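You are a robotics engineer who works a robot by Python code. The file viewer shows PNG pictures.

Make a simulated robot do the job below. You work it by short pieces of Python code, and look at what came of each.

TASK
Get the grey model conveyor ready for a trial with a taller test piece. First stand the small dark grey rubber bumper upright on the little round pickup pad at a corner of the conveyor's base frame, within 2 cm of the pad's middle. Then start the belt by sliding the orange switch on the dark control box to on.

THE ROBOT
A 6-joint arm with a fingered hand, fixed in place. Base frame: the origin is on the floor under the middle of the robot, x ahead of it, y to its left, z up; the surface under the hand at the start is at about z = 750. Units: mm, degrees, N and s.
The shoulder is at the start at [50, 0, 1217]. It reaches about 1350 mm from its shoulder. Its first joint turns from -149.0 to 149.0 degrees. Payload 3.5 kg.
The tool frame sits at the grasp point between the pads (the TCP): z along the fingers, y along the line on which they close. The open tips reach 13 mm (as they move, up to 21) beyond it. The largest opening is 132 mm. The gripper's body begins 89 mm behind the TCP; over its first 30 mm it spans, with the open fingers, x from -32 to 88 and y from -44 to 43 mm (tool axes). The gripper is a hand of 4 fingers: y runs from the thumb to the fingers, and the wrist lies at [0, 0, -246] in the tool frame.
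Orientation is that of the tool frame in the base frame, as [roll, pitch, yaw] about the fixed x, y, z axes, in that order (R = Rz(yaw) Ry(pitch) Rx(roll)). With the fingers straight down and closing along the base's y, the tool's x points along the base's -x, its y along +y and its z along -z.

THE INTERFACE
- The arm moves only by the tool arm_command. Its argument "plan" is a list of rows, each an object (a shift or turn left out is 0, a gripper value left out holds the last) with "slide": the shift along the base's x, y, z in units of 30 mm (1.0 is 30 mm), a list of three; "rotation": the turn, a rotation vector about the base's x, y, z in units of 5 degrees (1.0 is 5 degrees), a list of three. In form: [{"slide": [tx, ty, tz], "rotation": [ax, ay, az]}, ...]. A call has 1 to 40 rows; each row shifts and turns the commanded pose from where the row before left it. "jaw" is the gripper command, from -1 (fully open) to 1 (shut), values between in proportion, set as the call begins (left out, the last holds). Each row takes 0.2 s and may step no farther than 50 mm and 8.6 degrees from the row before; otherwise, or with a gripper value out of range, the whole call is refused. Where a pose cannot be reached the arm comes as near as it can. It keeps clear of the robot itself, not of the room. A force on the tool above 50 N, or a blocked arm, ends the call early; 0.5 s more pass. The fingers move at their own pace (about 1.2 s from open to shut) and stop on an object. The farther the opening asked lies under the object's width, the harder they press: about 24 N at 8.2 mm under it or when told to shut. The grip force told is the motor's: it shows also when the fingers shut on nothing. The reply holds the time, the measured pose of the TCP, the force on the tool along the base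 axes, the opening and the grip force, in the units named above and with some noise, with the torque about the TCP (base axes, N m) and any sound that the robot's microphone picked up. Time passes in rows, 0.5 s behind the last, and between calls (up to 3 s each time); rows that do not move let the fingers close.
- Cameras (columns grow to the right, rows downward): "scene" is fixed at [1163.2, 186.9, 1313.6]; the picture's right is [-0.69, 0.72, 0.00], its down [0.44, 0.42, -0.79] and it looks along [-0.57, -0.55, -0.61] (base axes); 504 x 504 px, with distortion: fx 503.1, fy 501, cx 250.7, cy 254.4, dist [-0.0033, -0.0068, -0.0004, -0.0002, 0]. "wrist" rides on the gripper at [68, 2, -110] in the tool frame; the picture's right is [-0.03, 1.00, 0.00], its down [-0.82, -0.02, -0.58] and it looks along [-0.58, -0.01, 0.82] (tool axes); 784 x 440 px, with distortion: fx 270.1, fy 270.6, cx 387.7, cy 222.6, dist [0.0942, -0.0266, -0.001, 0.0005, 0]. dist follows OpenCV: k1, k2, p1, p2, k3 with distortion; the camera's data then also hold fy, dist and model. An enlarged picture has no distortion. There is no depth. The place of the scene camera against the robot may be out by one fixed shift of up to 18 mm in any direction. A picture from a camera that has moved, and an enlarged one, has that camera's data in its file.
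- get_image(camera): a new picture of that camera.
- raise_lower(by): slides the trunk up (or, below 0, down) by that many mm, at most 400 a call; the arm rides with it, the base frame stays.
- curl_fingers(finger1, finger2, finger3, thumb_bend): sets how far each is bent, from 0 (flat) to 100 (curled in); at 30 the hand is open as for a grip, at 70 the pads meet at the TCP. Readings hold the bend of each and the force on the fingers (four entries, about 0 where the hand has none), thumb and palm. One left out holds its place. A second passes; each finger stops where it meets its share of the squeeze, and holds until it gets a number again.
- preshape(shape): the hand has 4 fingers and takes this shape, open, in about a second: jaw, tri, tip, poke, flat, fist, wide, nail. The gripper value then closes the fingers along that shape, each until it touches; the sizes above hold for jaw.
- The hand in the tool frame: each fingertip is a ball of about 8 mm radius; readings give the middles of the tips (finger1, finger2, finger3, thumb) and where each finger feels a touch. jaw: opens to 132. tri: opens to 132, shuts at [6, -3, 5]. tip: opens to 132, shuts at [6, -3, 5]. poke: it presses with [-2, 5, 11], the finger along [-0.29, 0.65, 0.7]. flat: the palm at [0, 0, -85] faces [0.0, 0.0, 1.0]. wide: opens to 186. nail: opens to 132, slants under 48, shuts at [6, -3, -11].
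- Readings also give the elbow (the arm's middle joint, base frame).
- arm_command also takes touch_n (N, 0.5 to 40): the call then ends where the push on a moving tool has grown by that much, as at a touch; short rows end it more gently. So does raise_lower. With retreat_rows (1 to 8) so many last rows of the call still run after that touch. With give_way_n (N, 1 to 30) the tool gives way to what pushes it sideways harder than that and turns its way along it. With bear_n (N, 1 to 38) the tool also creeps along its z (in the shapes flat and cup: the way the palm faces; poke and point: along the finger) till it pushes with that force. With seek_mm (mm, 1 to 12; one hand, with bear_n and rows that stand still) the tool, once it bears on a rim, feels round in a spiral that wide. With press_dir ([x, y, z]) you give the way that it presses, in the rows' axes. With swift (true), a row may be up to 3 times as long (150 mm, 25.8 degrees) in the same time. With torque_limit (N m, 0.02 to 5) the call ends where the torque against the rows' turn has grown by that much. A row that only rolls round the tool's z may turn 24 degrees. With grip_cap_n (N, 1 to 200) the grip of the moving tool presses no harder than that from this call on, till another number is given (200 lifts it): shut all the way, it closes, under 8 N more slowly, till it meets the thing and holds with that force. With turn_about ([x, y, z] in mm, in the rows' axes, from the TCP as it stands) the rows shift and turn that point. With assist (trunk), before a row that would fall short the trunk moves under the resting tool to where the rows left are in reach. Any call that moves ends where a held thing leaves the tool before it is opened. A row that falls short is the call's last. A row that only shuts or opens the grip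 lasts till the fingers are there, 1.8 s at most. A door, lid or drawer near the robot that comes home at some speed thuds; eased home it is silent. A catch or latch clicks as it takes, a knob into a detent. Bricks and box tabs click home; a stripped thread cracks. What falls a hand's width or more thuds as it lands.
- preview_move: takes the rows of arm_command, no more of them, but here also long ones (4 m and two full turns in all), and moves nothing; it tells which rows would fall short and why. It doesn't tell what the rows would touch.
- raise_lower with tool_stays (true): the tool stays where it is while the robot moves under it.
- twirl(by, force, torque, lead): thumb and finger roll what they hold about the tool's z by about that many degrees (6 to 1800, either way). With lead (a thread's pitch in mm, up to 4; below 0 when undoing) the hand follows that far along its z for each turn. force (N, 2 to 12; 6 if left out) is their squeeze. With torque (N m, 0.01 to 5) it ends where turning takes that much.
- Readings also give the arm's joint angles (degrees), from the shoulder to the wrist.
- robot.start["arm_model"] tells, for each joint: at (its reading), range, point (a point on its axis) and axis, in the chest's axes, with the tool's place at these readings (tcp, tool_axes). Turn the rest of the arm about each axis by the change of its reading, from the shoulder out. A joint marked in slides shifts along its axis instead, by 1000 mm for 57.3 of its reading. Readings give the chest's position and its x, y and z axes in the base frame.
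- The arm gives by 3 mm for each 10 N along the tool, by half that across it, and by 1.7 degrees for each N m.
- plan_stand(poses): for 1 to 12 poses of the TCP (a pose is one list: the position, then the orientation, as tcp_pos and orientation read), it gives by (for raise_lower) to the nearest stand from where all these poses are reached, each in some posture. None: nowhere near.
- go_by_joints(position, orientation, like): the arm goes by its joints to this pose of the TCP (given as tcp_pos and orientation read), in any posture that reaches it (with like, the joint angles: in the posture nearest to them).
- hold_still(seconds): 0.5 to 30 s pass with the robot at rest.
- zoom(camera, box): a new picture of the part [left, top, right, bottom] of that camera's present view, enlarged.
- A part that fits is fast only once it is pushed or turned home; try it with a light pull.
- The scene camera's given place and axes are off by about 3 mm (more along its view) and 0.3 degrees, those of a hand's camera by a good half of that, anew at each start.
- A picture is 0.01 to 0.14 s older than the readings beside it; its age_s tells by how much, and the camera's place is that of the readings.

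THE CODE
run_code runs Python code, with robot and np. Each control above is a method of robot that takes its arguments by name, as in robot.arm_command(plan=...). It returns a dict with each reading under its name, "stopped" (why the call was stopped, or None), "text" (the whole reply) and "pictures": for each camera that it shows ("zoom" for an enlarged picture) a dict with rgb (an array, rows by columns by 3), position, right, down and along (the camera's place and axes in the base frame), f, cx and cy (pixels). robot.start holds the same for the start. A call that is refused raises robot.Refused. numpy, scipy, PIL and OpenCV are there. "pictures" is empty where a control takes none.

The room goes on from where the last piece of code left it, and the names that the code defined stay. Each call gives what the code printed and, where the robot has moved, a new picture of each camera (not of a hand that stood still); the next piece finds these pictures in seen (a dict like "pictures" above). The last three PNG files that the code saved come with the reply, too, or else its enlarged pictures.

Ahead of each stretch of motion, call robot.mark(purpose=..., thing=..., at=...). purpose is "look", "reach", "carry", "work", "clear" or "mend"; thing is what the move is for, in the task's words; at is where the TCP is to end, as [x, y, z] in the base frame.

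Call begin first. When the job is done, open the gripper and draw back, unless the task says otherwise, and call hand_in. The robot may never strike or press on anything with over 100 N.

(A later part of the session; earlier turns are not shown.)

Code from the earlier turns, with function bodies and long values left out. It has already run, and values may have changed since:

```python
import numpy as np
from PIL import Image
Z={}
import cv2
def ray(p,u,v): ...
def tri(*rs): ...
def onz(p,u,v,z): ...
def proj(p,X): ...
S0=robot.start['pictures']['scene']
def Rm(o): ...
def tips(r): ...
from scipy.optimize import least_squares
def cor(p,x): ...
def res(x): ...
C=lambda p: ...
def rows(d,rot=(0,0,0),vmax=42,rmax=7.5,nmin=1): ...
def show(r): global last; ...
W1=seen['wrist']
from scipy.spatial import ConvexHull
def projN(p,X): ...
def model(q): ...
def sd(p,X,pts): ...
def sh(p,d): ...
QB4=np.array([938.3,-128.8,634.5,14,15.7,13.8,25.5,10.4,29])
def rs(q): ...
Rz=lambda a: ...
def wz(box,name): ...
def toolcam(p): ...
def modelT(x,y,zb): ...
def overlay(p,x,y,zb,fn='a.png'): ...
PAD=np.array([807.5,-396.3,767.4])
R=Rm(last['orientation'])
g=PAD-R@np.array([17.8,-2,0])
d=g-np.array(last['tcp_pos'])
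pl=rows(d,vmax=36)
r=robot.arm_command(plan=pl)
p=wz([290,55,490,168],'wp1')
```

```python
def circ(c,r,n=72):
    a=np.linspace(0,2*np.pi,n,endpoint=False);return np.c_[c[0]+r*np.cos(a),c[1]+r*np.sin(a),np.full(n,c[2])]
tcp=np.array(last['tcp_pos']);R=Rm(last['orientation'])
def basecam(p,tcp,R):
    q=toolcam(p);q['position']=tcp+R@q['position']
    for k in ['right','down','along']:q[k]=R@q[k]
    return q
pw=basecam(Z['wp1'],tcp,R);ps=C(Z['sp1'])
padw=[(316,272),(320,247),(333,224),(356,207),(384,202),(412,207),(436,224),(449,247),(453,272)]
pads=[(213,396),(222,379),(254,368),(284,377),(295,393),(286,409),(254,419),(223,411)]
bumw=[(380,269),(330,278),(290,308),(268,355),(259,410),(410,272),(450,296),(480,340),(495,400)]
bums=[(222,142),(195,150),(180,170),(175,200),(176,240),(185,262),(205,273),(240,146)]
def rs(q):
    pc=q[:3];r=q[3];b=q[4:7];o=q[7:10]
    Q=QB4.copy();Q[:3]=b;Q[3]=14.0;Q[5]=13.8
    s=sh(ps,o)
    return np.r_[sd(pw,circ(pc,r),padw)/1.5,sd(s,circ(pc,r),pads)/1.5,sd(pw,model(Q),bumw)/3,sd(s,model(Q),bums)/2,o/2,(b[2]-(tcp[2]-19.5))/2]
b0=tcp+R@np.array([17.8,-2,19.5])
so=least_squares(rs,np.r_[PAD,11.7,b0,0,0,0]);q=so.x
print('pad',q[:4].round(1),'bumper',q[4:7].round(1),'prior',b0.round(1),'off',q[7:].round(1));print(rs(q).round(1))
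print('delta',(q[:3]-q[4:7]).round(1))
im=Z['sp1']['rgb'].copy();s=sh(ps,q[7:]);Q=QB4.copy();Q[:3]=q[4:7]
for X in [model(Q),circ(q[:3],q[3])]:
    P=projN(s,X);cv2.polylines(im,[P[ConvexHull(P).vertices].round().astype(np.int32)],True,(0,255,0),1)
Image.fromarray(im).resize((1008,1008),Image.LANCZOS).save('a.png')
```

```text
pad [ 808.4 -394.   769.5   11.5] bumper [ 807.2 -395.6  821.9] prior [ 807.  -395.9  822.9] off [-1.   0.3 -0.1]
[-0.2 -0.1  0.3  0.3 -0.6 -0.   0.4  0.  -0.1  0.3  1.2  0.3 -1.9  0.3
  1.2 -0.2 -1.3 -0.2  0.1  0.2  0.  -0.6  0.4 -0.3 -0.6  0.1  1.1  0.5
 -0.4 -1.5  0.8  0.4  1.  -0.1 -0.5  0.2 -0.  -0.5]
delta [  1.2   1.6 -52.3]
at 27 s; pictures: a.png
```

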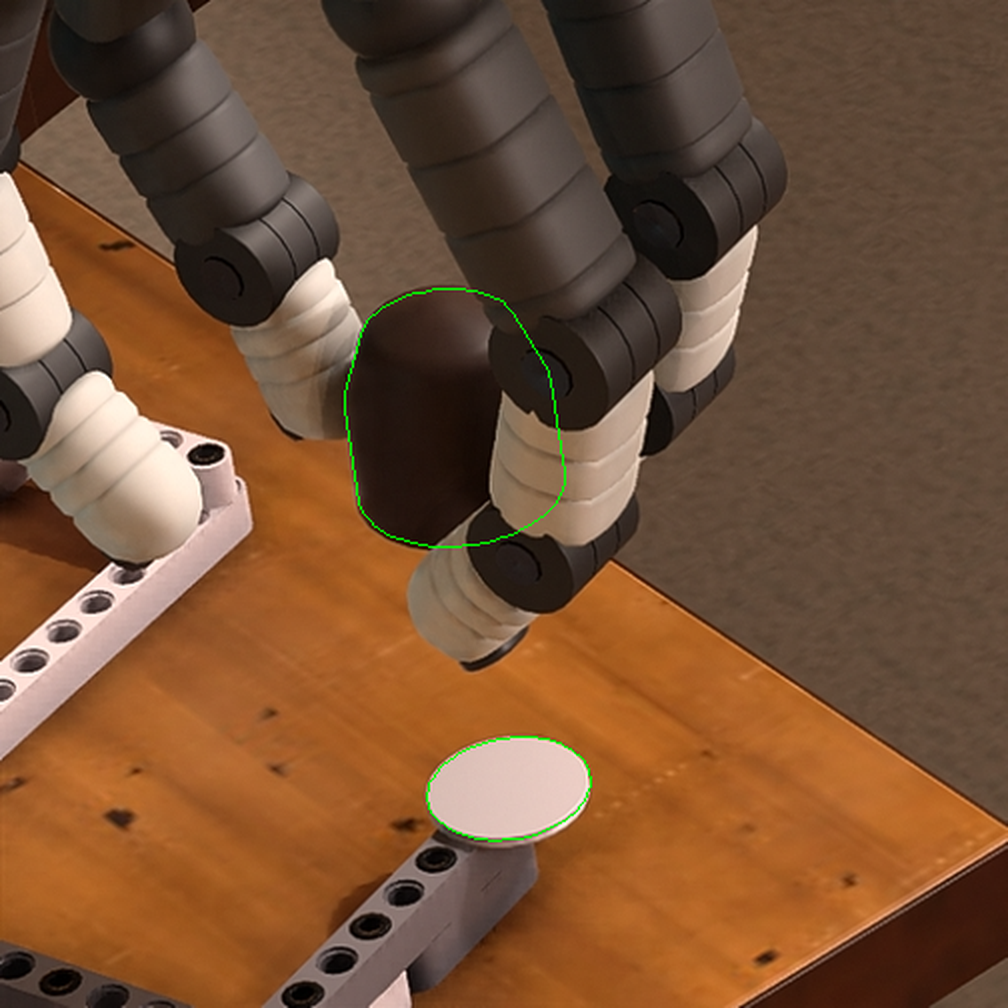

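```python
r=robot.arm_command(plan=[{'slide':[1.1/30,1.5/30,0]}]);print(r['tcp_pos'])
r=robot.raise_lower(by=-47);show(r)
p=wz([290,105,490,218],'wp2')
Z['sp2']=robot.zoom(camera='scene',box=[110,215,194,299])['pictures']['zoom']
tcp=np.array(last['tcp_pos']);R=Rm(last['orientation'])
b=tcp+R@np.array([17.8,-2,20]);print('bumper',b)
im=Z['sp2']['rgb'].copy();s=sh(C(Z['sp2']),q[7:]);Q=QB4.copy();Q[:3]=b
for X in [model(Q),circ(q[:3],q[3])]:
    P=projN(s,X);cv2.polylines(im,[P[ConvexHull(P).vertices].round().astype(np.int32)],True,(0,255,0),1)
Image.fromarray(Z['sp2']['rgb']).resize((1008,1008),Image.LANCZOS).save('b.png')
Image.fromarray(im).resize((1008,1008),Image.LANCZOS).save('a.png')
```

```text
[826.2, -387.4, 840.6]
time: 28.4
tcp_pos: [825.8, -387.0, 793.5]
orientation: [-180.0, 0.0, -160.1]
contact_force: [0.3, 0.4, 0.0]
wrist_torque: [-0.03, -0.02, 0.0]
finger_gap: 25.1
grip_force: 4.0
shape: fingers
bend: [63.0, 59.0, 59.0, 65.0]
finger forces: [4.2, 0.0, 0.0, 0.0, 4.0, 0.0]
fingertips: [[18.5, 18.0, 7.2], [-18.0, 26.3, 4.9], [-18.2, -25.9, 5.0], [18.4, -21.5, 8.1]]
touch: [[18.2, 12.2, 7.9], -, -, [18.9, -15.6, 8.7]]
joint angles: [26.5, 0.0, 10.3, 11.8, 0.0, -90.0, -136.4]
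elbow: [735.8, -340.6, 1037.7]
trunk travel left (down, up): [-705.0, 265.0]
chest position: [-0.6, -0.6, 1039.7]
chest axes: [[1.0, 0.0, 0.0], [0.0, 1.0, 0.0], [0.0, 0.0, 1.0]]
bumper [ 809.74363044 -394.93933225  773.5       ]
at 28 s; pictures: scene, wrist, b.png, a.png
```

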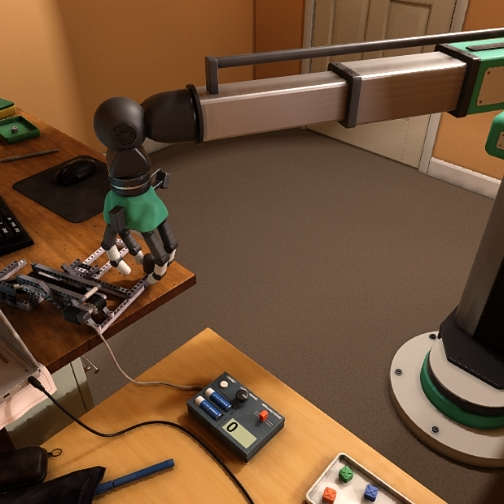

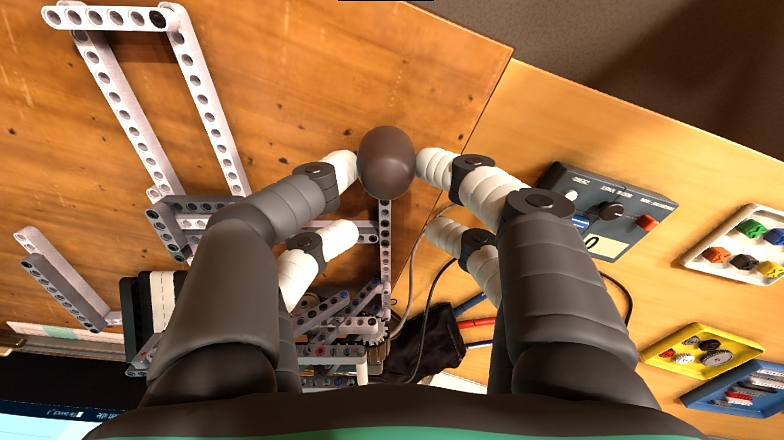

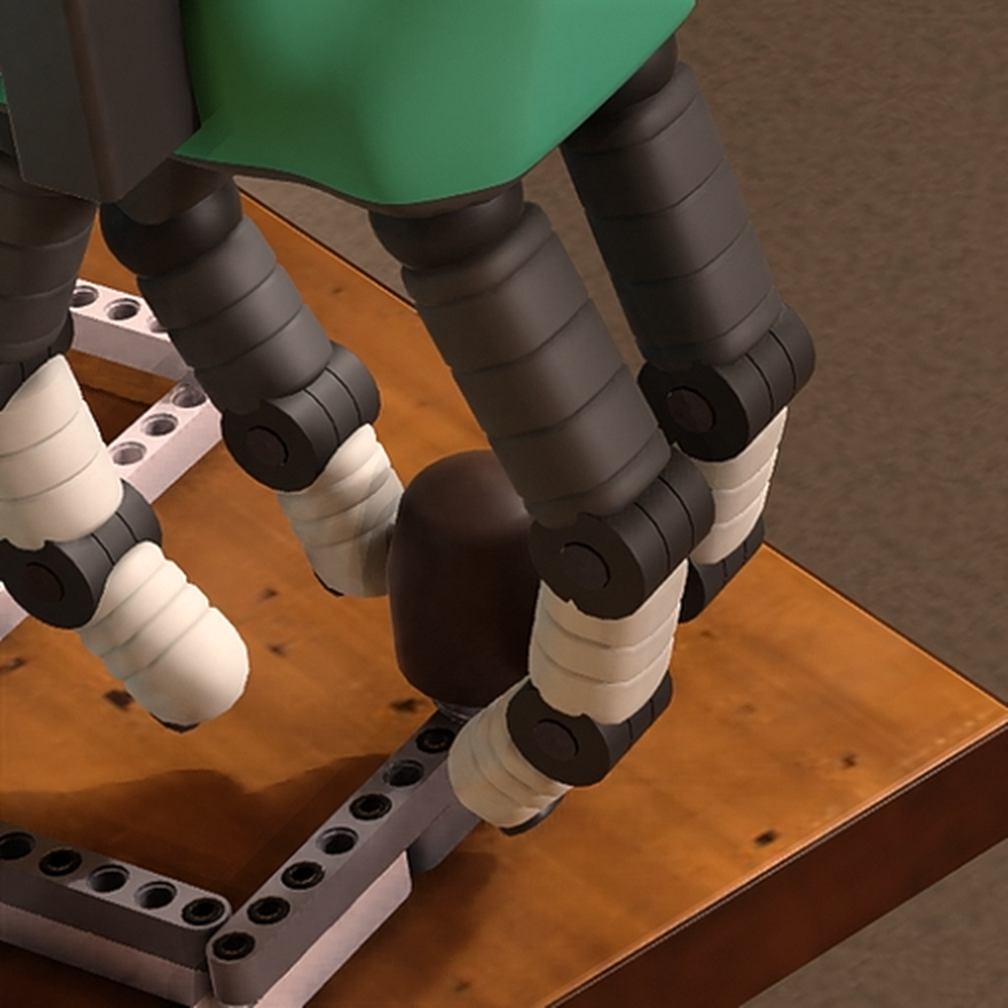

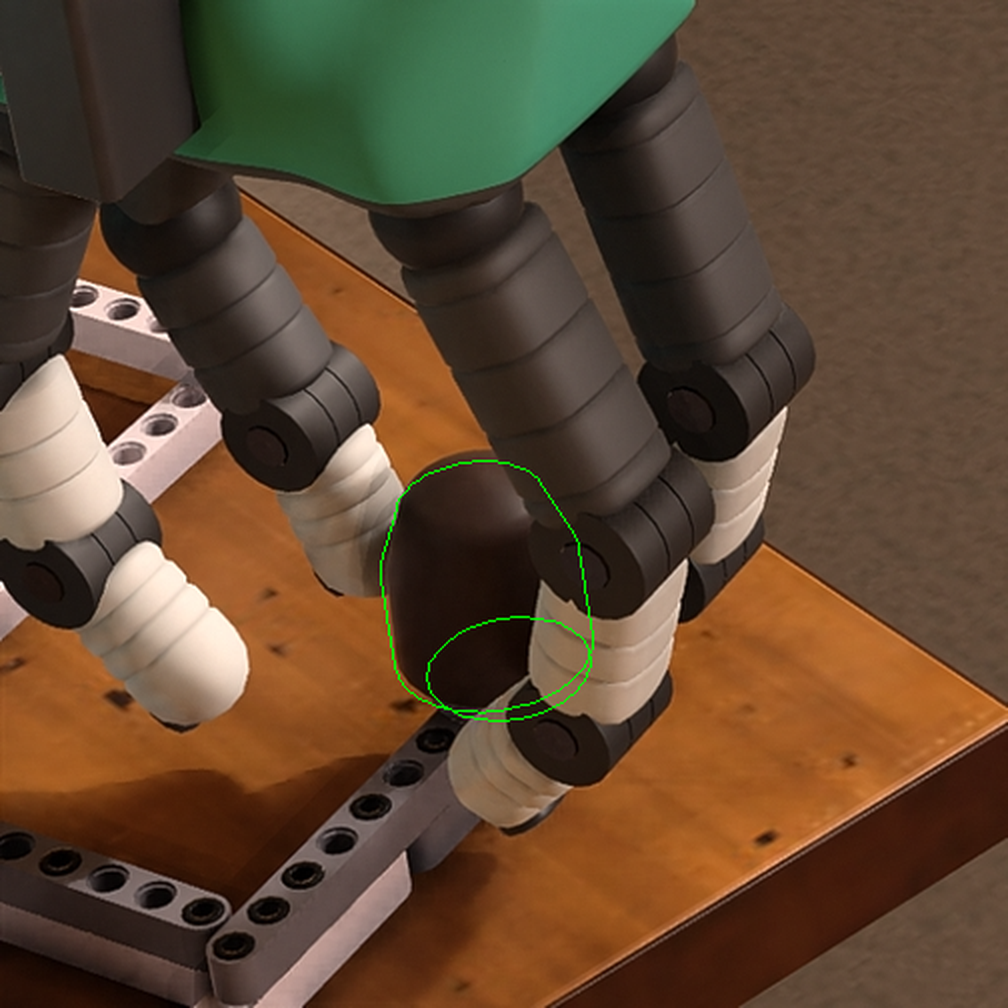

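```python
r=robot.raise_lower(by=-6.5,touch_n=1.5);show(r)
Z['sp3']=robot.zoom(camera='scene',box=[110,215,194,299])['pictures']['zoom']
overlay(wz([270,105,490,229],'wp3'),17.8,-2,19.5)
Image.fromarray(Z['sp3']['rgb']).resize((1008,1008),Image.LANCZOS).save('b.png')
```

```text
time: 29.6
tcp_pos: [825.8, -386.5, 787.6]
orientation: [-180.0, -0.1, -160.1]
contact_force: [-0.1, 0.6, 2.8]
wrist_torque: [-0.04, 0.04, 0.01]
finger_gap: 25.0
grip_force: 4.5
shape: fingers
bend: [63.0, 59.0, 59.0, 65.0]
finger forces: [4.7, 0.0, 0.0, 0.1, 4.8, 0.1]
fingertips: [[18.5, 18.0, 7.2], [-18.0, 26.3, 4.9], [-18.2, -25.9, 5.0], [18.4, -21.5, 8.1]]
touch: [[18.9, 12.6, 7.9], -, -, [18.4, -16.2, 7.5]]
joint angles: [26.5, 0.0, 10.3, 11.8, -0.1, -90.1, -136.4]
elbow: [735.9, -339.5, 1034.4]
trunk travel left (down, up): [-700.0, 270.0]
chest position: [-0.0, -0.2, 1034.6]
chest axes: [[1.0, 0.0, 0.0002], [0.0, 1.0, -0.0001], [-0.0002, 0.0001, 1.0]]
stopped: the force on the tool changed by as much as was asked; the commanded pose is now the measured one
at 30 s; pictures: scene, wrist, a.png, b.png
```

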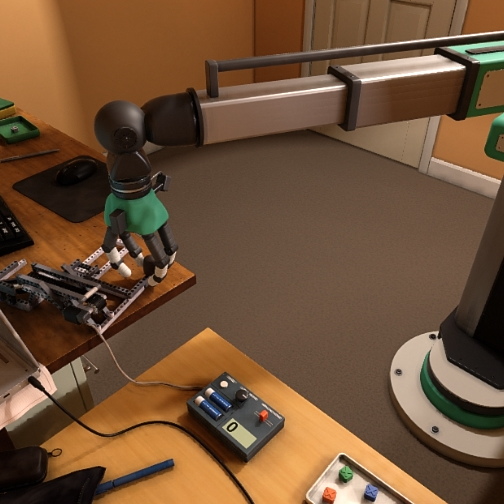

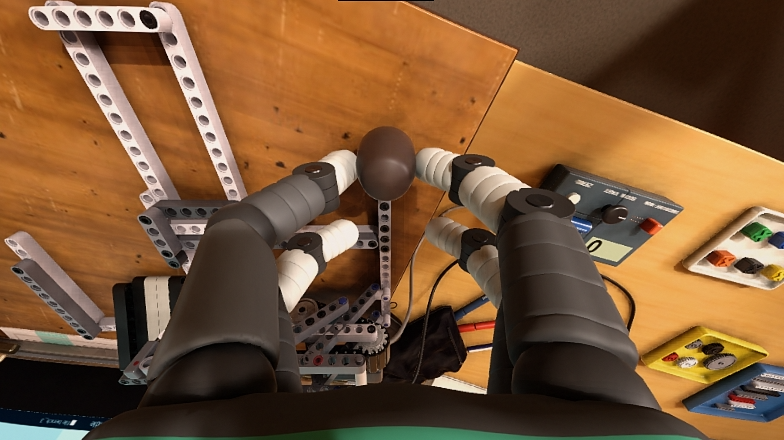

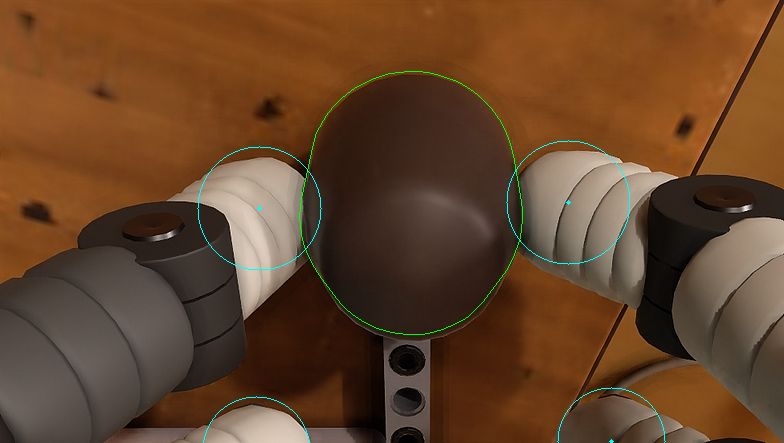

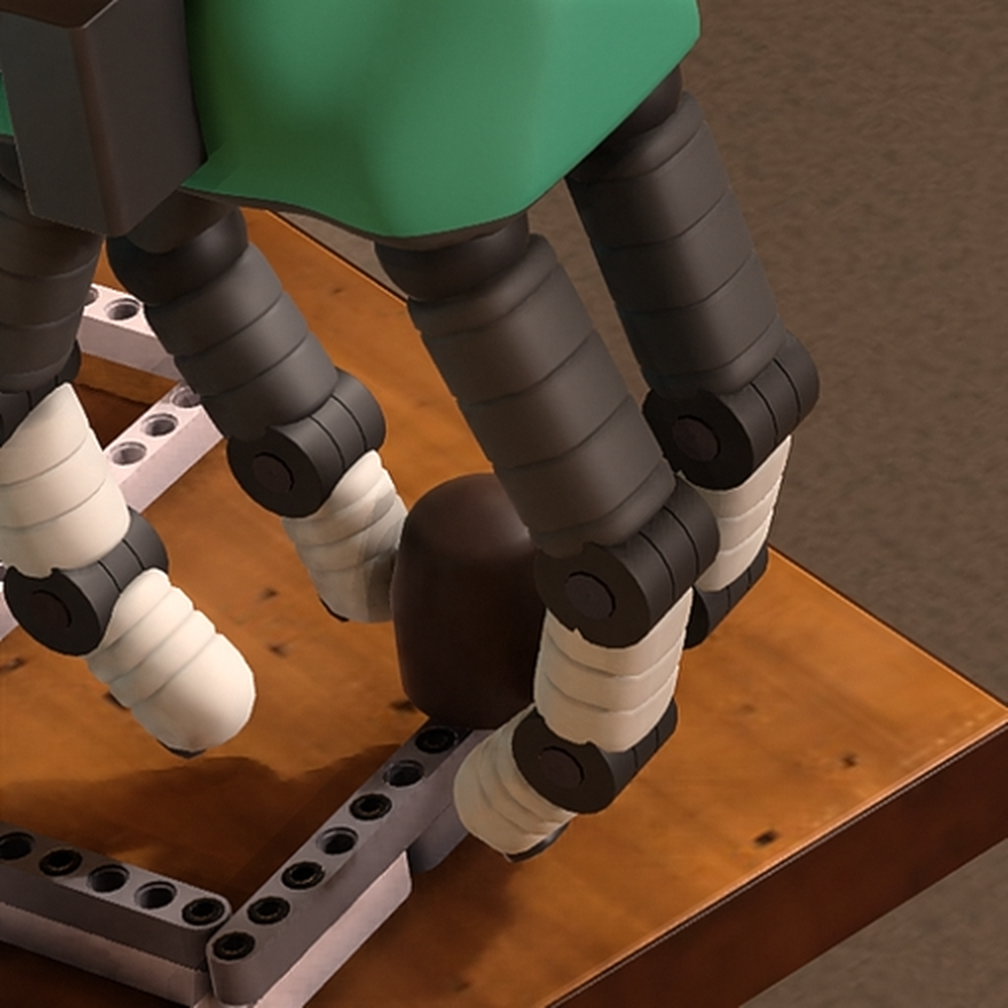

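```python
robot.mark(purpose='clear',thing='small dark grey rubber bumper',at=[826,-386.5,845])
r=robot.curl_fingers(finger1=54,thumb_bend=54);show(r)
overlay(wz([270,105,490,229],'wp4'),17.8,-2,19.5)
Z['sp4']=robot.zoom(camera='scene',box=[110,215,194,299])['pictures']['zoom']
Image.fromarray(Z['sp4']['rgb']).resize((1008,1008),Image.LANCZOS).save('b.png')
Z['sw']=robot.zoom(camera='scene',box=[242,394,284,436])['pictures']['zoom']
Image.fromarray(Z['sw']['rgb']).resize((1008,1008),Image.LANCZOS).save('c.png')
```

```text
time: 30.9
tcp_pos: [825.8, -386.5, 787.4]
orientation: [-180.0, 0.0, -160.1]
contact_force: [-1.0, -0.8, 0.1]
mean force: [0.12, 0.13, 0.45]
wrist_torque: [0.0, -0.01, 0.03]
finger_gap: 48.9
grip_force: 0.0
shape: fingers
bend: [57.0, 59.0, 59.0, 54.0]
finger forces: [0.0, 0.0, 0.0, 0.0, 0.0, 0.0]
fingertips: [[18.1, 29.1, 6.1], [-18.0, 26.3, 4.9], [-18.2, -25.9, 5.0], [18.5, -35.2, 6.4]]
joint angles: [26.5, 0.0, 10.3, 11.8, 0.0, -90.0, -136.4]
elbow: [737.0, -340.5, 1034.6]
trunk travel left (down, up): [-700.0, 270.0]
chest position: [0.1, -0.3, 1034.6]
chest axes: [[1.0, 0.0, 0.0], [0.0, 1.0, 0.0], [0.0, 0.0, 1.0]]
at 31 s; pictures: scene, wrist, a.png, b.png, c.png
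```

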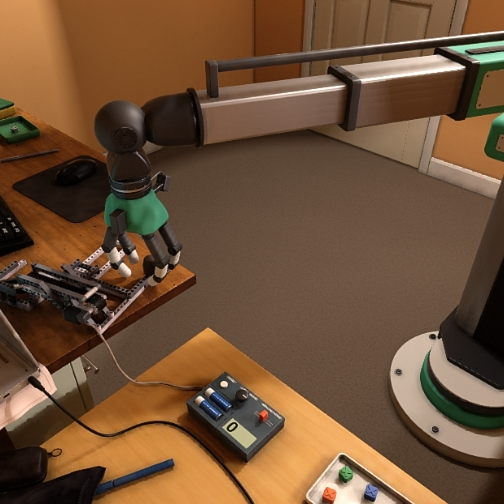

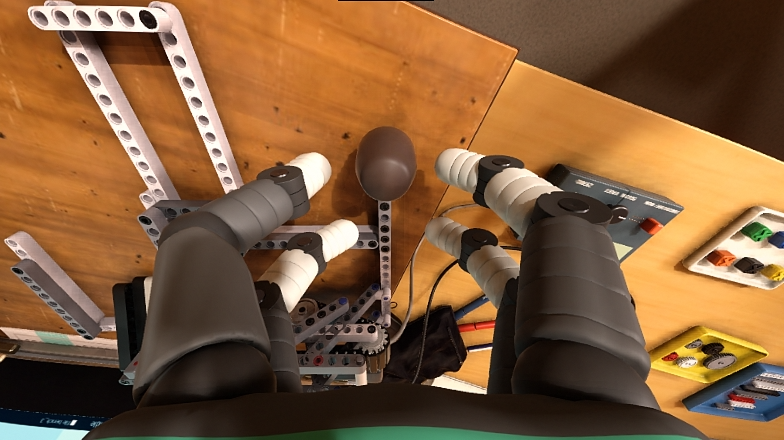

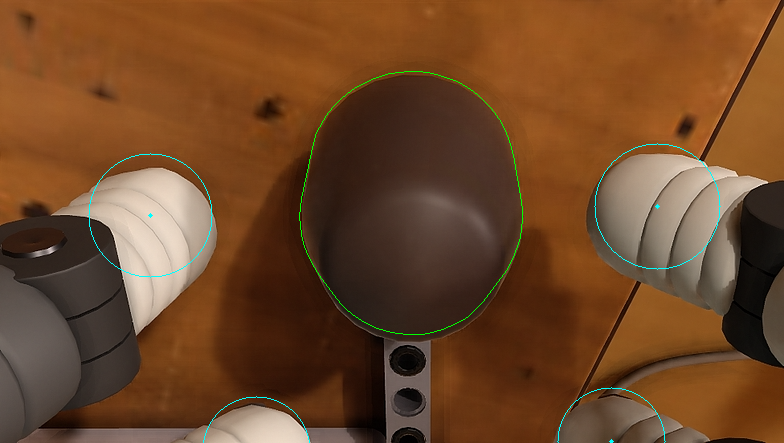

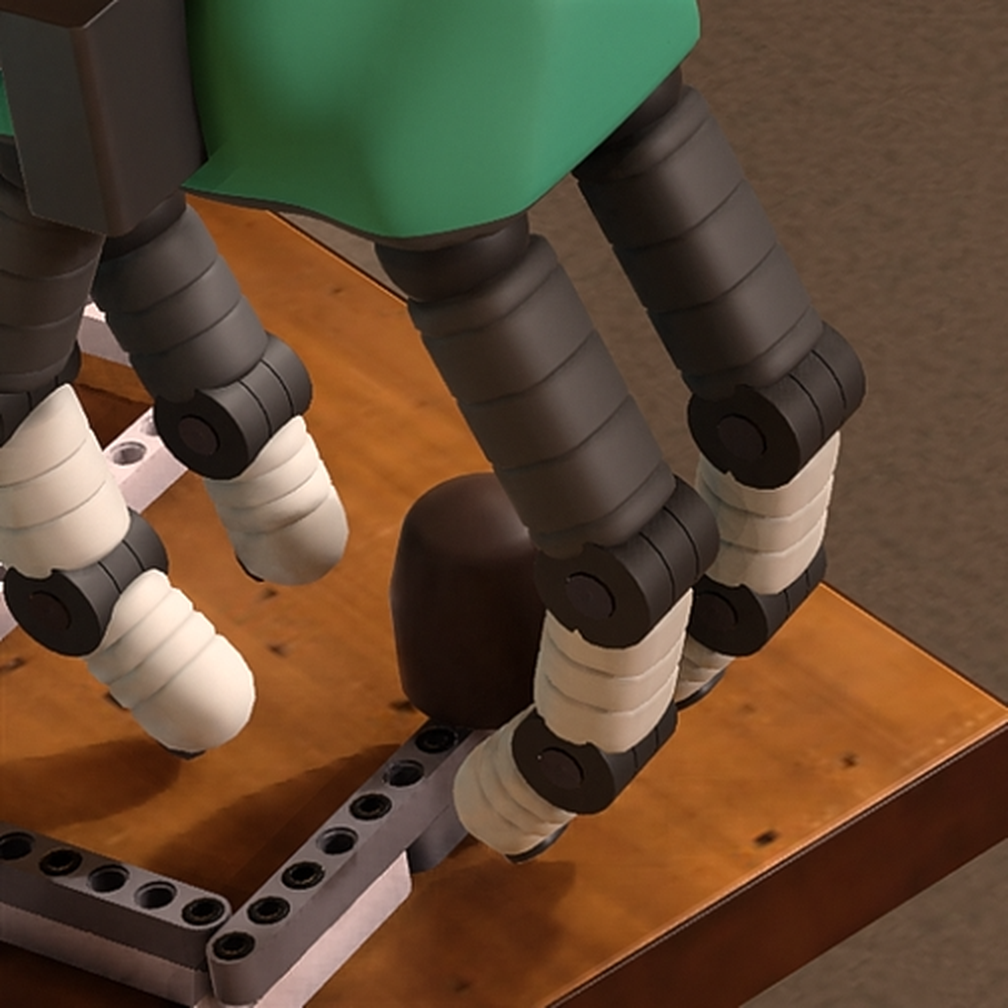

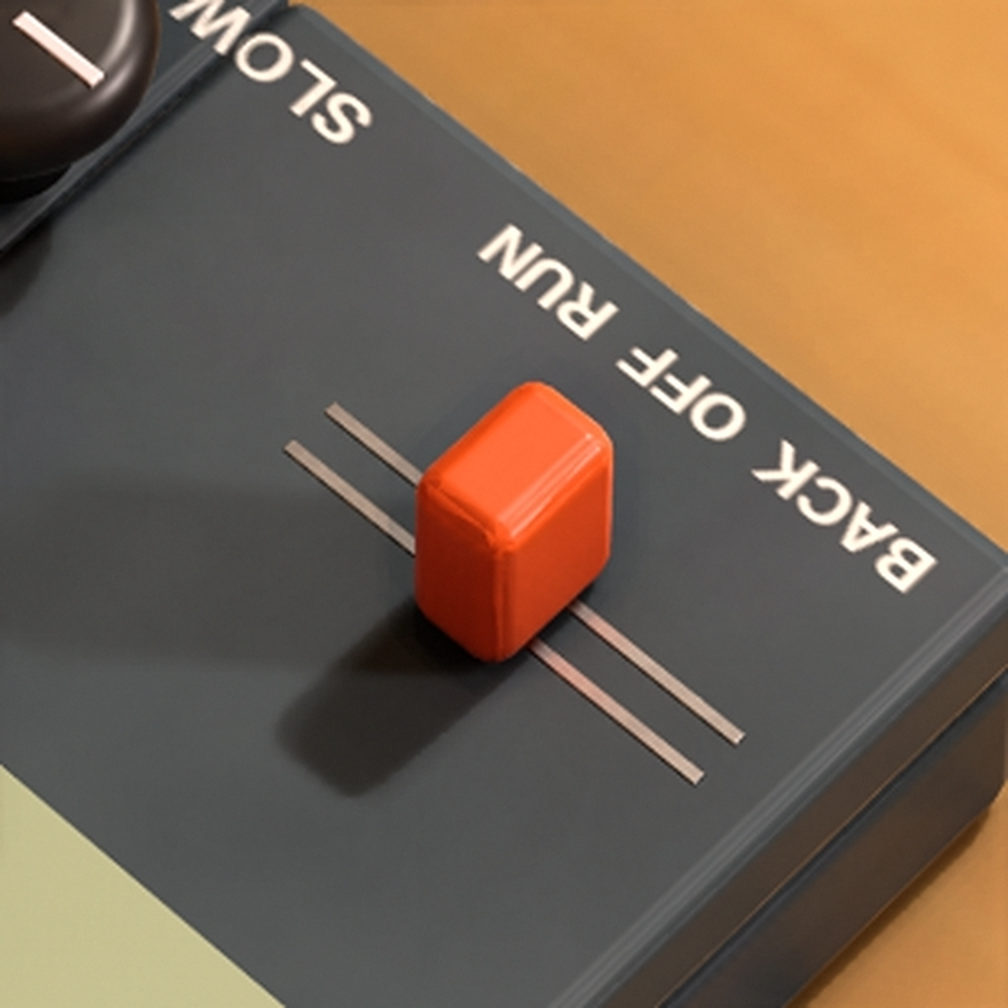

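```python
s=C(Z['sw'])
print('rails',[onz(s,u/2,v/2,660) for u,v in [(331,408),(741,740),(289,446),(700,780)]])
print('knob top',[onz(s,u/2,v/2,673) for u,v in [(535,380),(610,440),(505,540),(422,478)]])
print('knob foot',[onz(s,u/2,v/2,660) for u,v in [(610,565),(495,662),(417,605)]])
print('speed knob',tri(ray(C(Z['box']),259,148),ray(Z['wbox'],553,154)))
r=robot.raise_lower(by=48);print(r['tcp_pos'],r['stopped'])
robot.mark(purpose='reach',thing='orange switch',at=[837,-76,673])
d=np.array([837,-76,0])-np.array(r['tcp_pos']);d[2]=0
pl=rows(d,rot=[0,0,-110],rmax=8.4);pv=robot.preview_move(plan=pl);print(len(pl),pv['text'])
if 'every row is in reach' in pv['text']:
    r=robot.arm_command(plan=pl,jaw=1.0);show(r)
```

```text
rails [array([ 835.9, -128.1,  660. ]), array([835.9, -93.3, 660. ]), array([ 839.8, -128.1,  660. ]), array([839.7, -93.3, 660. ])]
knob top [array([ 832.3, -114.1,  673. ]), array([ 832.3, -107.8,  673. ]), array([ 842.1, -107.7,  673. ]), array([ 842.4, -114.4,  673. ])]
knob foot [array([ 832.2, -107.6,  660. ]), array([ 842.3, -108.1,  660. ]), array([ 842.7, -114.4,  660. ])]
speed knob (array([ 836.3, -156.7,  672.8]), [array([ 0.4, -0.2, -0.1]), array([-0.4,  0.2,  0.1])])
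[826.0, -387.6, 835.2] None
16 every row is in reach
fingertips at the last pose, as now bent (base frame): [[871.0, -57.0, 830.0], [863.0, -93.0, 831.0], [811.0, -93.0, 831.0], [803.0, -57.0, 830.0]]
time: 35.7
tcp_pos: [837.0, -74.5, 836.2]
orientation: [180.0, 0.0, 89.8]
contact_force: [-1.1, -0.5, -0.5]
wrist_torque: [0.02, 0.02, 0.0]
finger_gap: 0.0
grip_force: 9.8
shape: tri
bend: [71.0, 71.0, 71.0, 70.0]
finger forces: [0.1, 0.0, 0.1, 0.0, 0.1, 0.0]
fingertips: [[18.1, 6.0, 5.3], [-18.3, 4.7, 4.4], [-17.6, -4.3, 6.3], [18.0, -4.7, 4.7]]
joint angles: [5.4, 0.0, 8.2, 9.6, 0.0, -89.9, -5.2]
elbow: [736.9, -65.0, 1080.3]
joints allow a turn about the tool's z of: [170.0, -160.0]
trunk travel left (down, up): [-748.0, 222.0]
chest position: [-0.1, 0.8, 1083.2]
chest axes: [[1.0, 0.0, 0.0], [0.0, 1.0, 0.0], [0.0, 0.0, 1.0]]
at 36 s; pictures: scene, wrist
```

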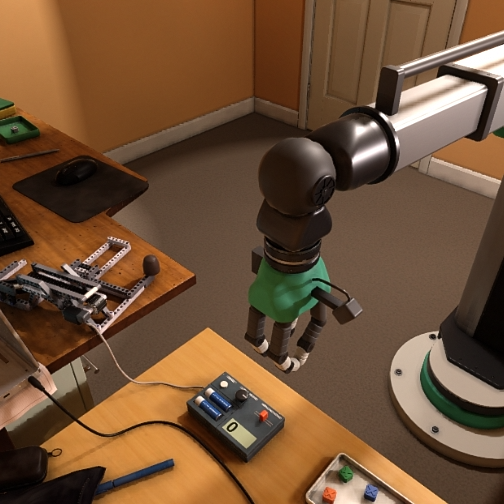

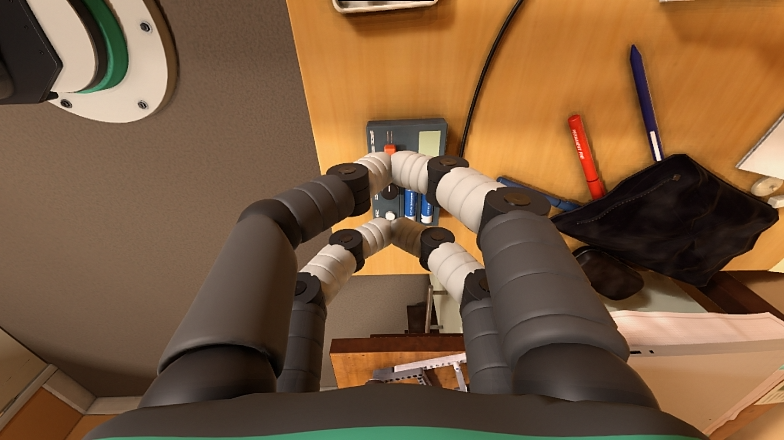

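```python
tcpA=np.array(last['tcp_pos']);RA=Rm(last['orientation'])
wz([340,105,460,173],'wsA')
r=robot.raise_lower(by=-136);show(r)
tcpB=np.array(last['tcp_pos']);RB=Rm(last['orientation'])
wz([310,140,480,236],'wsB')
Z['ssB']=robot.zoom(camera='scene',box=[225,365,309,449])['pictures']['zoom']
Image.fromarray(Z['wsA']['rgb']).save('a.png');Image.fromarray(Z['wsB']['rgb']).save('b.png')
im=np.array(Image.fromarray(Z['ssB']['rgb']).resize((1008,1008),Image.LANCZOS))
for t in tips(last):
    u=proj(C(Z['ssB']),t)*2;cv2.circle(im,(int(u[0]),int(u[1])),3,(0,255,0),-1);cv2.circle(im,(int(u[0]),int(u[1])),int(16*Z['ssB']['f']/((t-S0['position'])@S0['along'])),(0,255,0),1)
Image.fromarray(im).save('c.png')
```

```text
time: 37.8
tcp_pos: [836.4, -74.0, 701.3]
orientation: [179.9, -0.2, 89.8]
contact_force: [0.5, 0.6, 0.1]
wrist_torque: [-0.06, 0.0, -0.01]
finger_gap: 0.0
grip_force: 9.9
shape: tri
bend: [71.0, 71.0, 71.0, 70.0]
finger forces: [0.1, 0.0, 0.1, 0.1, 0.0, 0.0]
fingertips: [[18.1, 6.0, 5.3], [-18.3, 4.7, 4.4], [-17.6, -4.3, 6.3], [18.0, -4.7, 4.7]]
joint angles: [5.4, 0.0, 8.2, 9.6, 0.1, -89.9, -5.3]
elbow: [737.4, -65.3, 944.5]
trunk travel left (down, up): [-612.0, 358.0]
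chest position: [-0.1, -0.2, 946.6]
chest axes: [[1.0, 0.0, 0.0], [0.0, 1.0, 0.0], [0.0, 0.0, 1.0]]
at 38 s; pictures: scene, wrist, a.png, b.png, c.png
```

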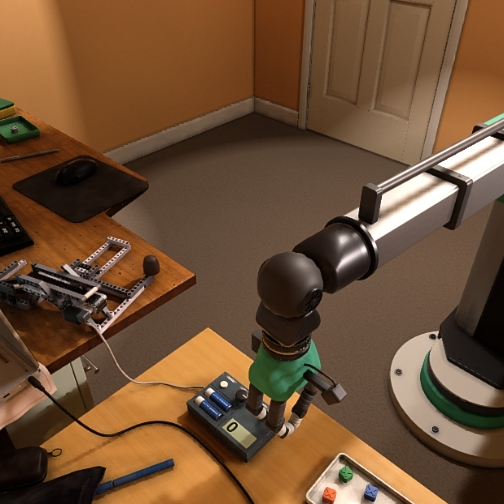

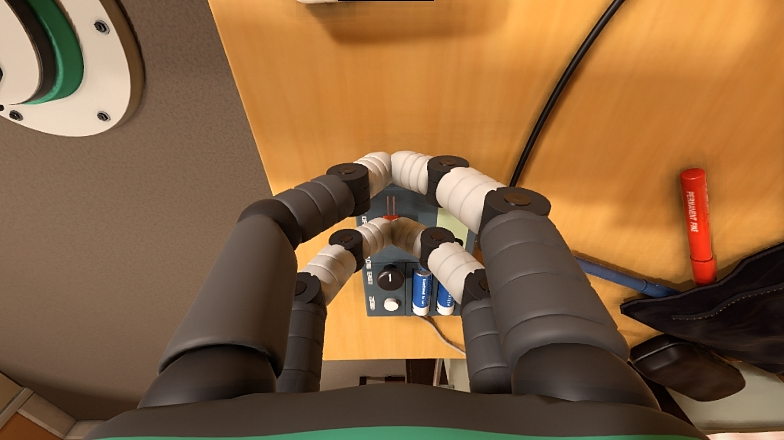

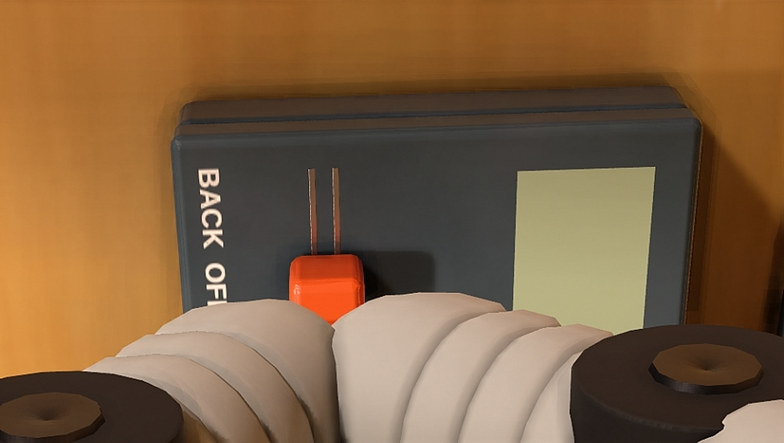

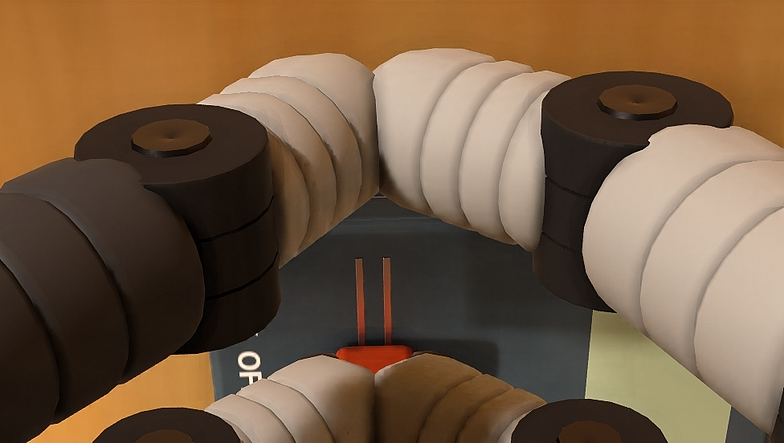

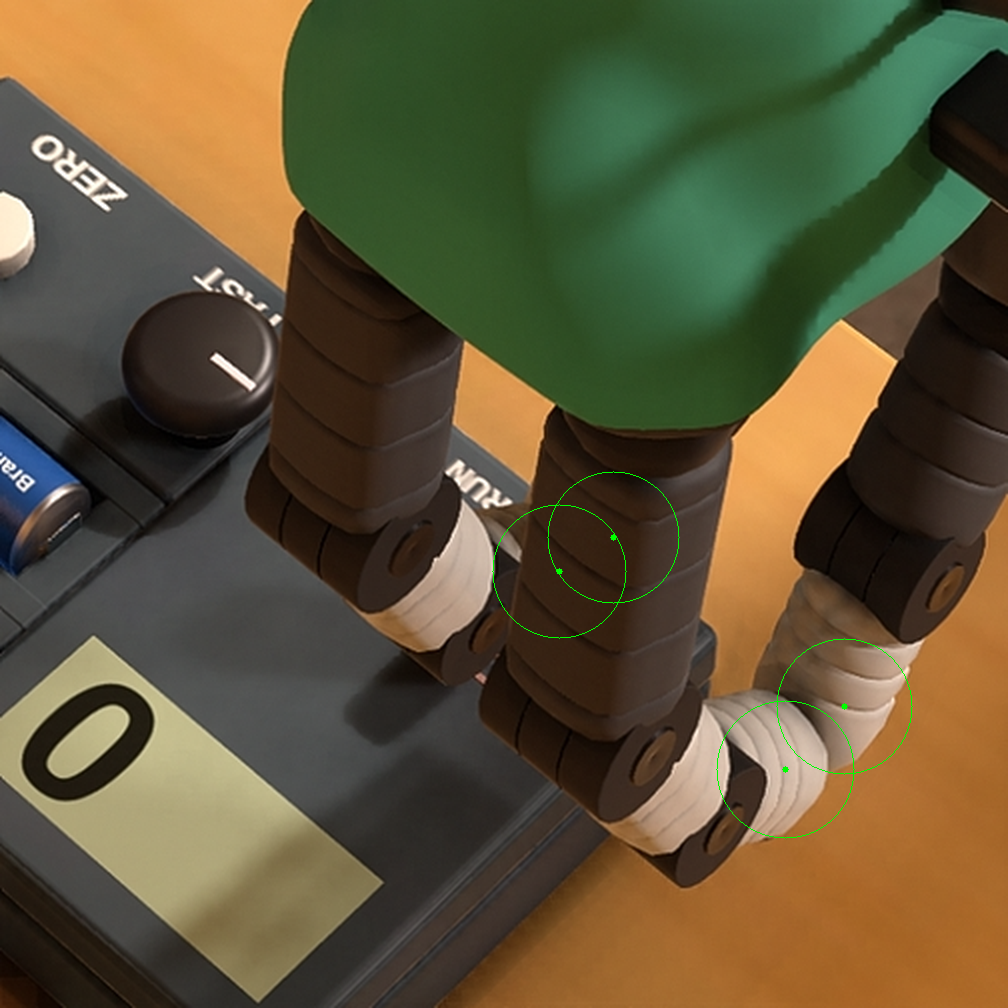

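```python
tB=np.array([836.7,-74.3,700.8]);RB2=Rm([180,-0.05,89.8])
A=basecam(Z['wsA'],np.array([836.7,-74.3,836.4]),RB2);Bc=basecam(Z['wsB'],tB,RB2)
for a,b,c in [((311,169),(359,258),(741,740)),((335,168),(386,257),(700,780))]:
    print('A,B',tri(ray(A,*a),ray(Bc,*b))[0],'B,S',tri(ray(Bc,*b),ray(s,c[0]/2,c[1]/2)),'A,S',tri(ray(A,*a),ray(s,c[0]/2,c[1]/2))[0])
print('disp',tri(ray(A,517,171),ray(Z['wbox4'],723,58)),tri(ray(A,655,167),ray(Z['wbox4'],674,353)))
for z in [657,659,661]:print(z,'knob foot',onz(Bc,374,346,z),onz(A,327,255,z))
```

```text
A,B [834.7 -93.1 658.2] B,S (array([834.6, -94.2, 657.1]), [array([ 0.1,  0.3, -0.2]), array([-0.1, -0.3,  0.2])]) A,S [834.8 -93.7 657.9]
A,B [838.5 -93.1 658.2] B,S (array([838.4, -94.2, 657. ]), [array([ 0.1,  0.3, -0.2]), array([-0.1, -0.3,  0.2])]) A,S [838.6 -93.7 658. ]
disp (array([868.3, -94. , 659.4]), [array([-0.6, -0.1, -0. ]), array([0.6, 0.1, 0. ])]) (array([889.8, -93.9, 660.3]), [array([-0.3,  0. , -0. ]), array([ 0.3, -0. ,  0. ])])
657 knob foot [ 836.4 -108.7  657. ] [ 836.9 -107.7  657. ]
659 knob foot [ 836.4 -107.4  659. ] [ 836.9 -107.   659. ]
661 knob foot [ 836.5 -106.   661. ] [ 836.9 -106.3  661. ]
at 38 s; pictures: none, as the robot has not moved
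```

```python
r=robot.raise_lower(by=-27.3,touch_n=2);show(r)
if r['stopped'] is None:
    robot.mark(purpose='work',thing='orange switch',at=[836.7,-94.5,673.5])
    st=[3,3]+[2]*5+[1.5]*3
    r=robot.arm_command(plan=[{'slide':[0,-k/30,0]} for k in st],touch_n=7);show(r)
wz([310,140,480,236],'wsC')
Z['ssC']=robot.zoom(camera='scene',box=[180,360,300,480])['pictures']['zoom']
```

```text
time: 40.3
tcp_pos: [835.9, -75.2, 672.9]
orientation: [179.9, 0.1, 89.9]
contact_force: [-0.3, 0.5, 5.2]
wrist_torque: [-0.06, -0.03, 0.01]
finger_gap: 0.0
grip_force: 9.5
shape: tri
bend: [71.0, 71.0, 71.0, 70.0]
finger forces: [0.1, 0.1, 0.0, 0.0, 0.0, 0.0]
fingertips: [[18.1, 6.0, 5.3], [-18.3, 4.7, 4.4], [-17.6, -4.5, 5.1], [18.0, -4.7, 4.7]]
joint angles: [5.4, 0.0, 8.2, 9.6, 0.0, -89.9, -5.3]
elbow: [736.7, -61.7, 920.8]
trunk travel left (down, up): [-585.0, 385.0]
chest position: [-0.4, -0.7, 919.3]
chest axes: [[1.0, 0.0, 0.0004], [0.0, 1.0, 0.0], [-0.0004, 0.0, 1.0]]
stopped: the force on the tool changed by as much as was asked; the commanded pose is now the measured one
at 40 s; pictures: scene, wrist, 101_zoom.png, 102_zoom.png
```

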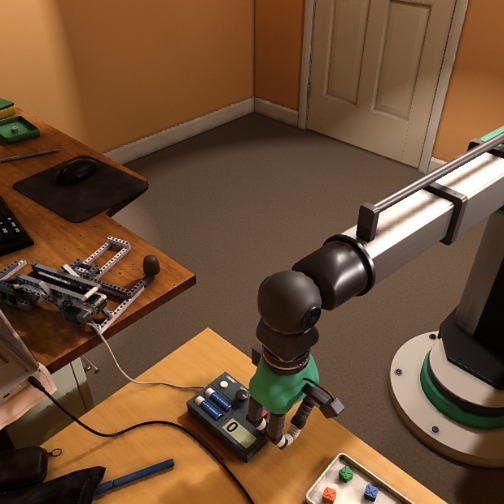

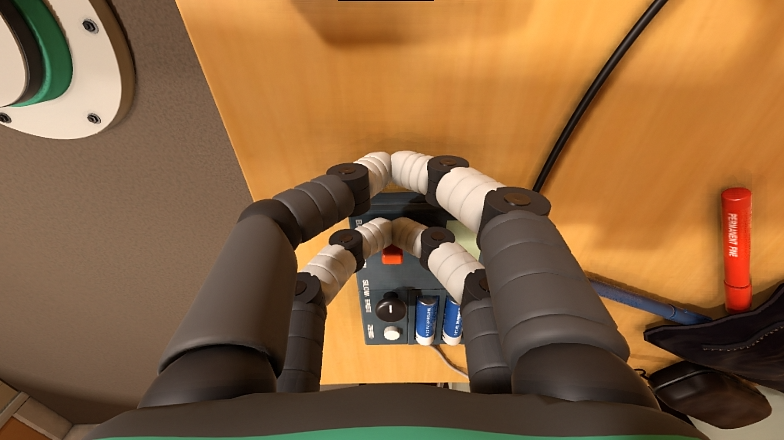

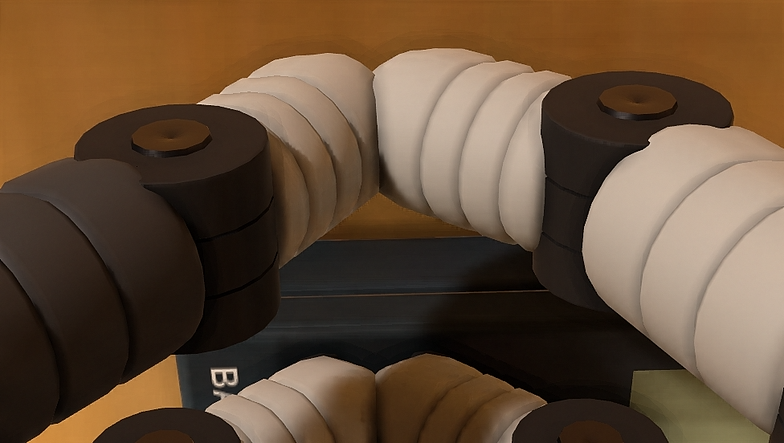

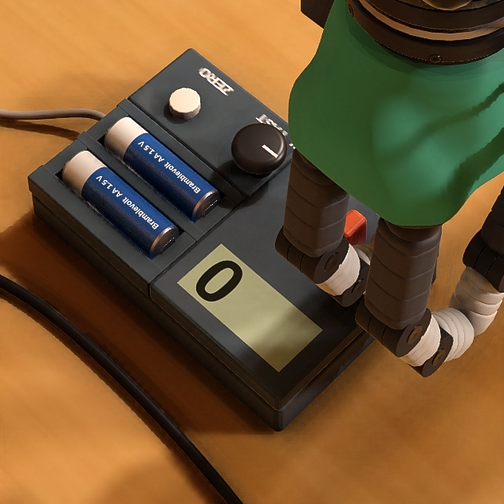

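```python
robot.mark(purpose='work',thing='orange switch',at=[836.5,-95,675.5])
r=robot.raise_lower(by=3);print(r['tcp_pos'],r['contact_force'],r['fingertips'])
if r['contact_force'][2]<1.8:
    st=[3,3]+[2]*5+[1.5]*3
    r=robot.arm_command(plan=[{'slide':[0,-k/30,0]} for k in st],touch_n=7);show(r)
wz([320,210,480,300],'wsC')
Z['ssC']=robot.zoom(camera='scene',box=[180,360,300,480])['pictures']['zoom']
```

```text
[837.0, -74.7, 677.0] [0.3, -1.0, 0.0] [[18.1, 6.0, 5.3], [-18.3, 4.7, 4.4], [-17.6, -4.5, 5.1], [18.0, -4.7, 4.7]]
time: 43.4
tcp_pos: [836.5, -95.0, 677.3]
orientation: [179.9, -0.1, 89.9]
contact_force: [-0.3, 0.5, 0.4]
wrist_torque: [0.0, 0.02, -0.03]
finger_gap: 0.0
grip_force: 9.7
shape: tri
bend: [71.0, 71.0, 71.0, 70.0]
finger forces: [0.0, 0.0, 0.0, 0.1, 0.0, 0.0]
fingertips: [[18.1, 6.0, 5.3], [-18.3, 4.7, 4.4], [-18.3, -5.2, 5.6], [18.0, -4.7, 4.7]]
joint angles: [6.9, 0.0, 8.3, 9.6, 0.1, -89.9, -6.8]
elbow: [738.2, -83.5, 922.4]
joints allow a turn about the tool's z of: [180.0, -160.0]
trunk travel left (down, up): [-588.0, 382.0]
chest position: [-0.5, 0.2, 922.1]
chest axes: [[1.0, 0.0, 0.0], [0.0, 1.0, 0.0], [0.0, 0.0, 1.0]]
heard: click
at 45 s; pictures: scene, wrist, 106_zoom.png, 107_zoom.png
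```

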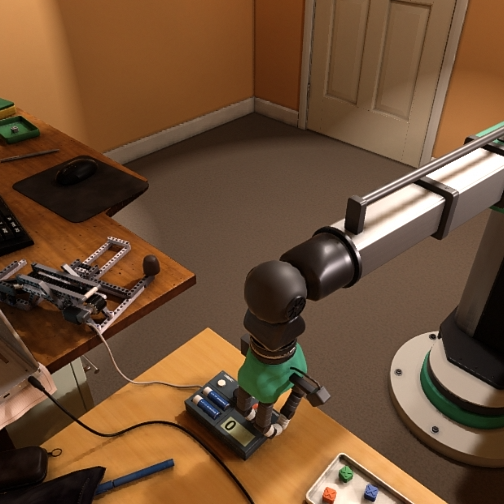

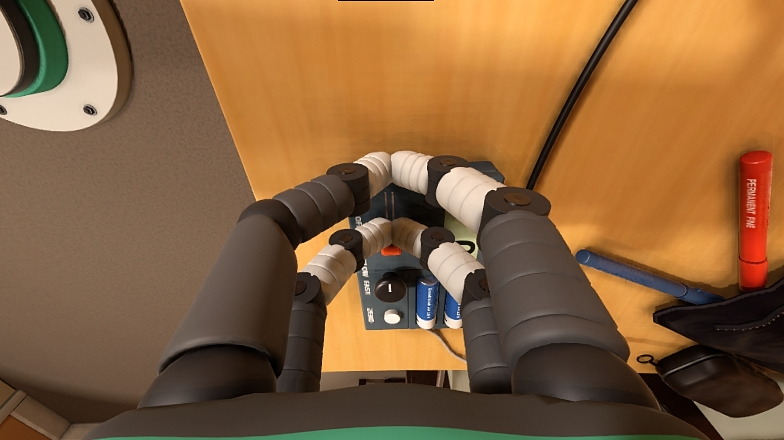

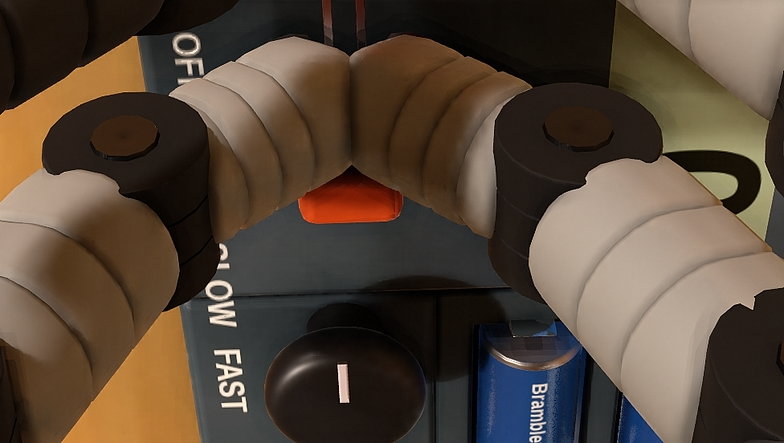

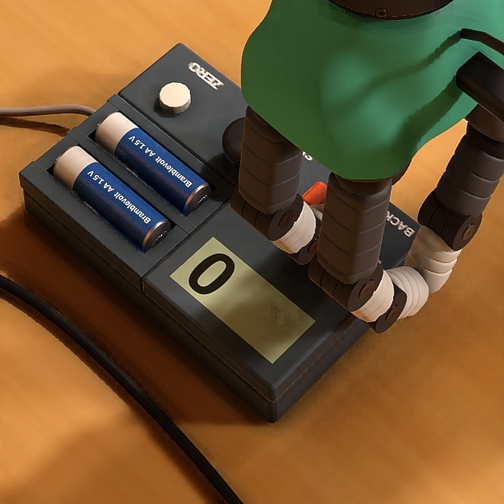

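```python
Cc=basecam(Z['wsC'],np.array([836.5,-95,676.6]),RB2)
print('knob far edge',onz(Cc,352,222,671.5),'seam',onz(Cc,340,293,659))
print('seam before',onz(C(Z['box']),152,282,659),onz(Z['wbox3'],35,200,659))
print('disp before',onz(C(Z['box']),221,244,660),'after',onz(C(Z['ssC']),213,237,660))
print('zero before',onz(C(Z['box']),184.5,100,663.8),'after',onz(C(Z['ssC']),175,94,663.8))
a=robot.zoom(camera='scene',box=[10,245,110,345])['pictures']['zoom']['rgb']
r=robot.hold_still(seconds=0.5);print(r['text'])
b=robot.zoom(camera='scene',box=[10,245,110,345])['pictures']['zoom']['rgb']
df=np.clip(np.abs(a.astype(int)-b.astype(int))*4,0,255).astype(np.uint8)
Image.fromarray(np.hstack([a,b,df])).save('a.png')
```

```text
knob far edge [ 836.2 -130.7  671.5] seam [ 834.2 -154.6  659. ]
seam before [ 896.  -151.9  659. ] [ 877.5 -148.   659. ]
disp before [ 868.9 -144.7  660. ] after [ 868.8 -148.8  660. ]
zero before [ 835.9 -197.4  663.8] after [ 836.5 -202.1  663.8]
time: 47.9
tcp_pos: [836.6, -95.0, 677.3]
orientation: [179.9, -0.1, 89.9]
contact_force: [0.5, 0.2, 0.6]
mean force: [-0.19, 0.72, 0.09]
wrist_torque: [0.01, 0.02, 0.02]
finger_gap: 0.0
grip_force: 10.1
shape: tri
bend: [71.0, 71.0, 71.0, 70.0]
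finger forces: [0.0, 0.0, 0.0, 0.0, 0.1, 0.1]
fingertips: [[18.1, 6.0, 5.3], [-18.3, 4.7, 4.4], [-18.3, -5.2, 5.6], [18.0, -4.7, 4.7]]
joint angles: [6.9, 0.0, 8.3, 9.6, 0.1, -89.9, -6.8]
elbow: [738.2, -83.5, 922.4]
trunk travel left (down, up): [-588.0, 382.0]
chest position: [-0.5, 0.2, 922.1]
chest axes: [[1.0, 0.0, 0.0], [0.0, 1.0, 0.0], [0.0, 0.0, 1.0]]
at 49 s; pictures: scene, wrist, a.png
```

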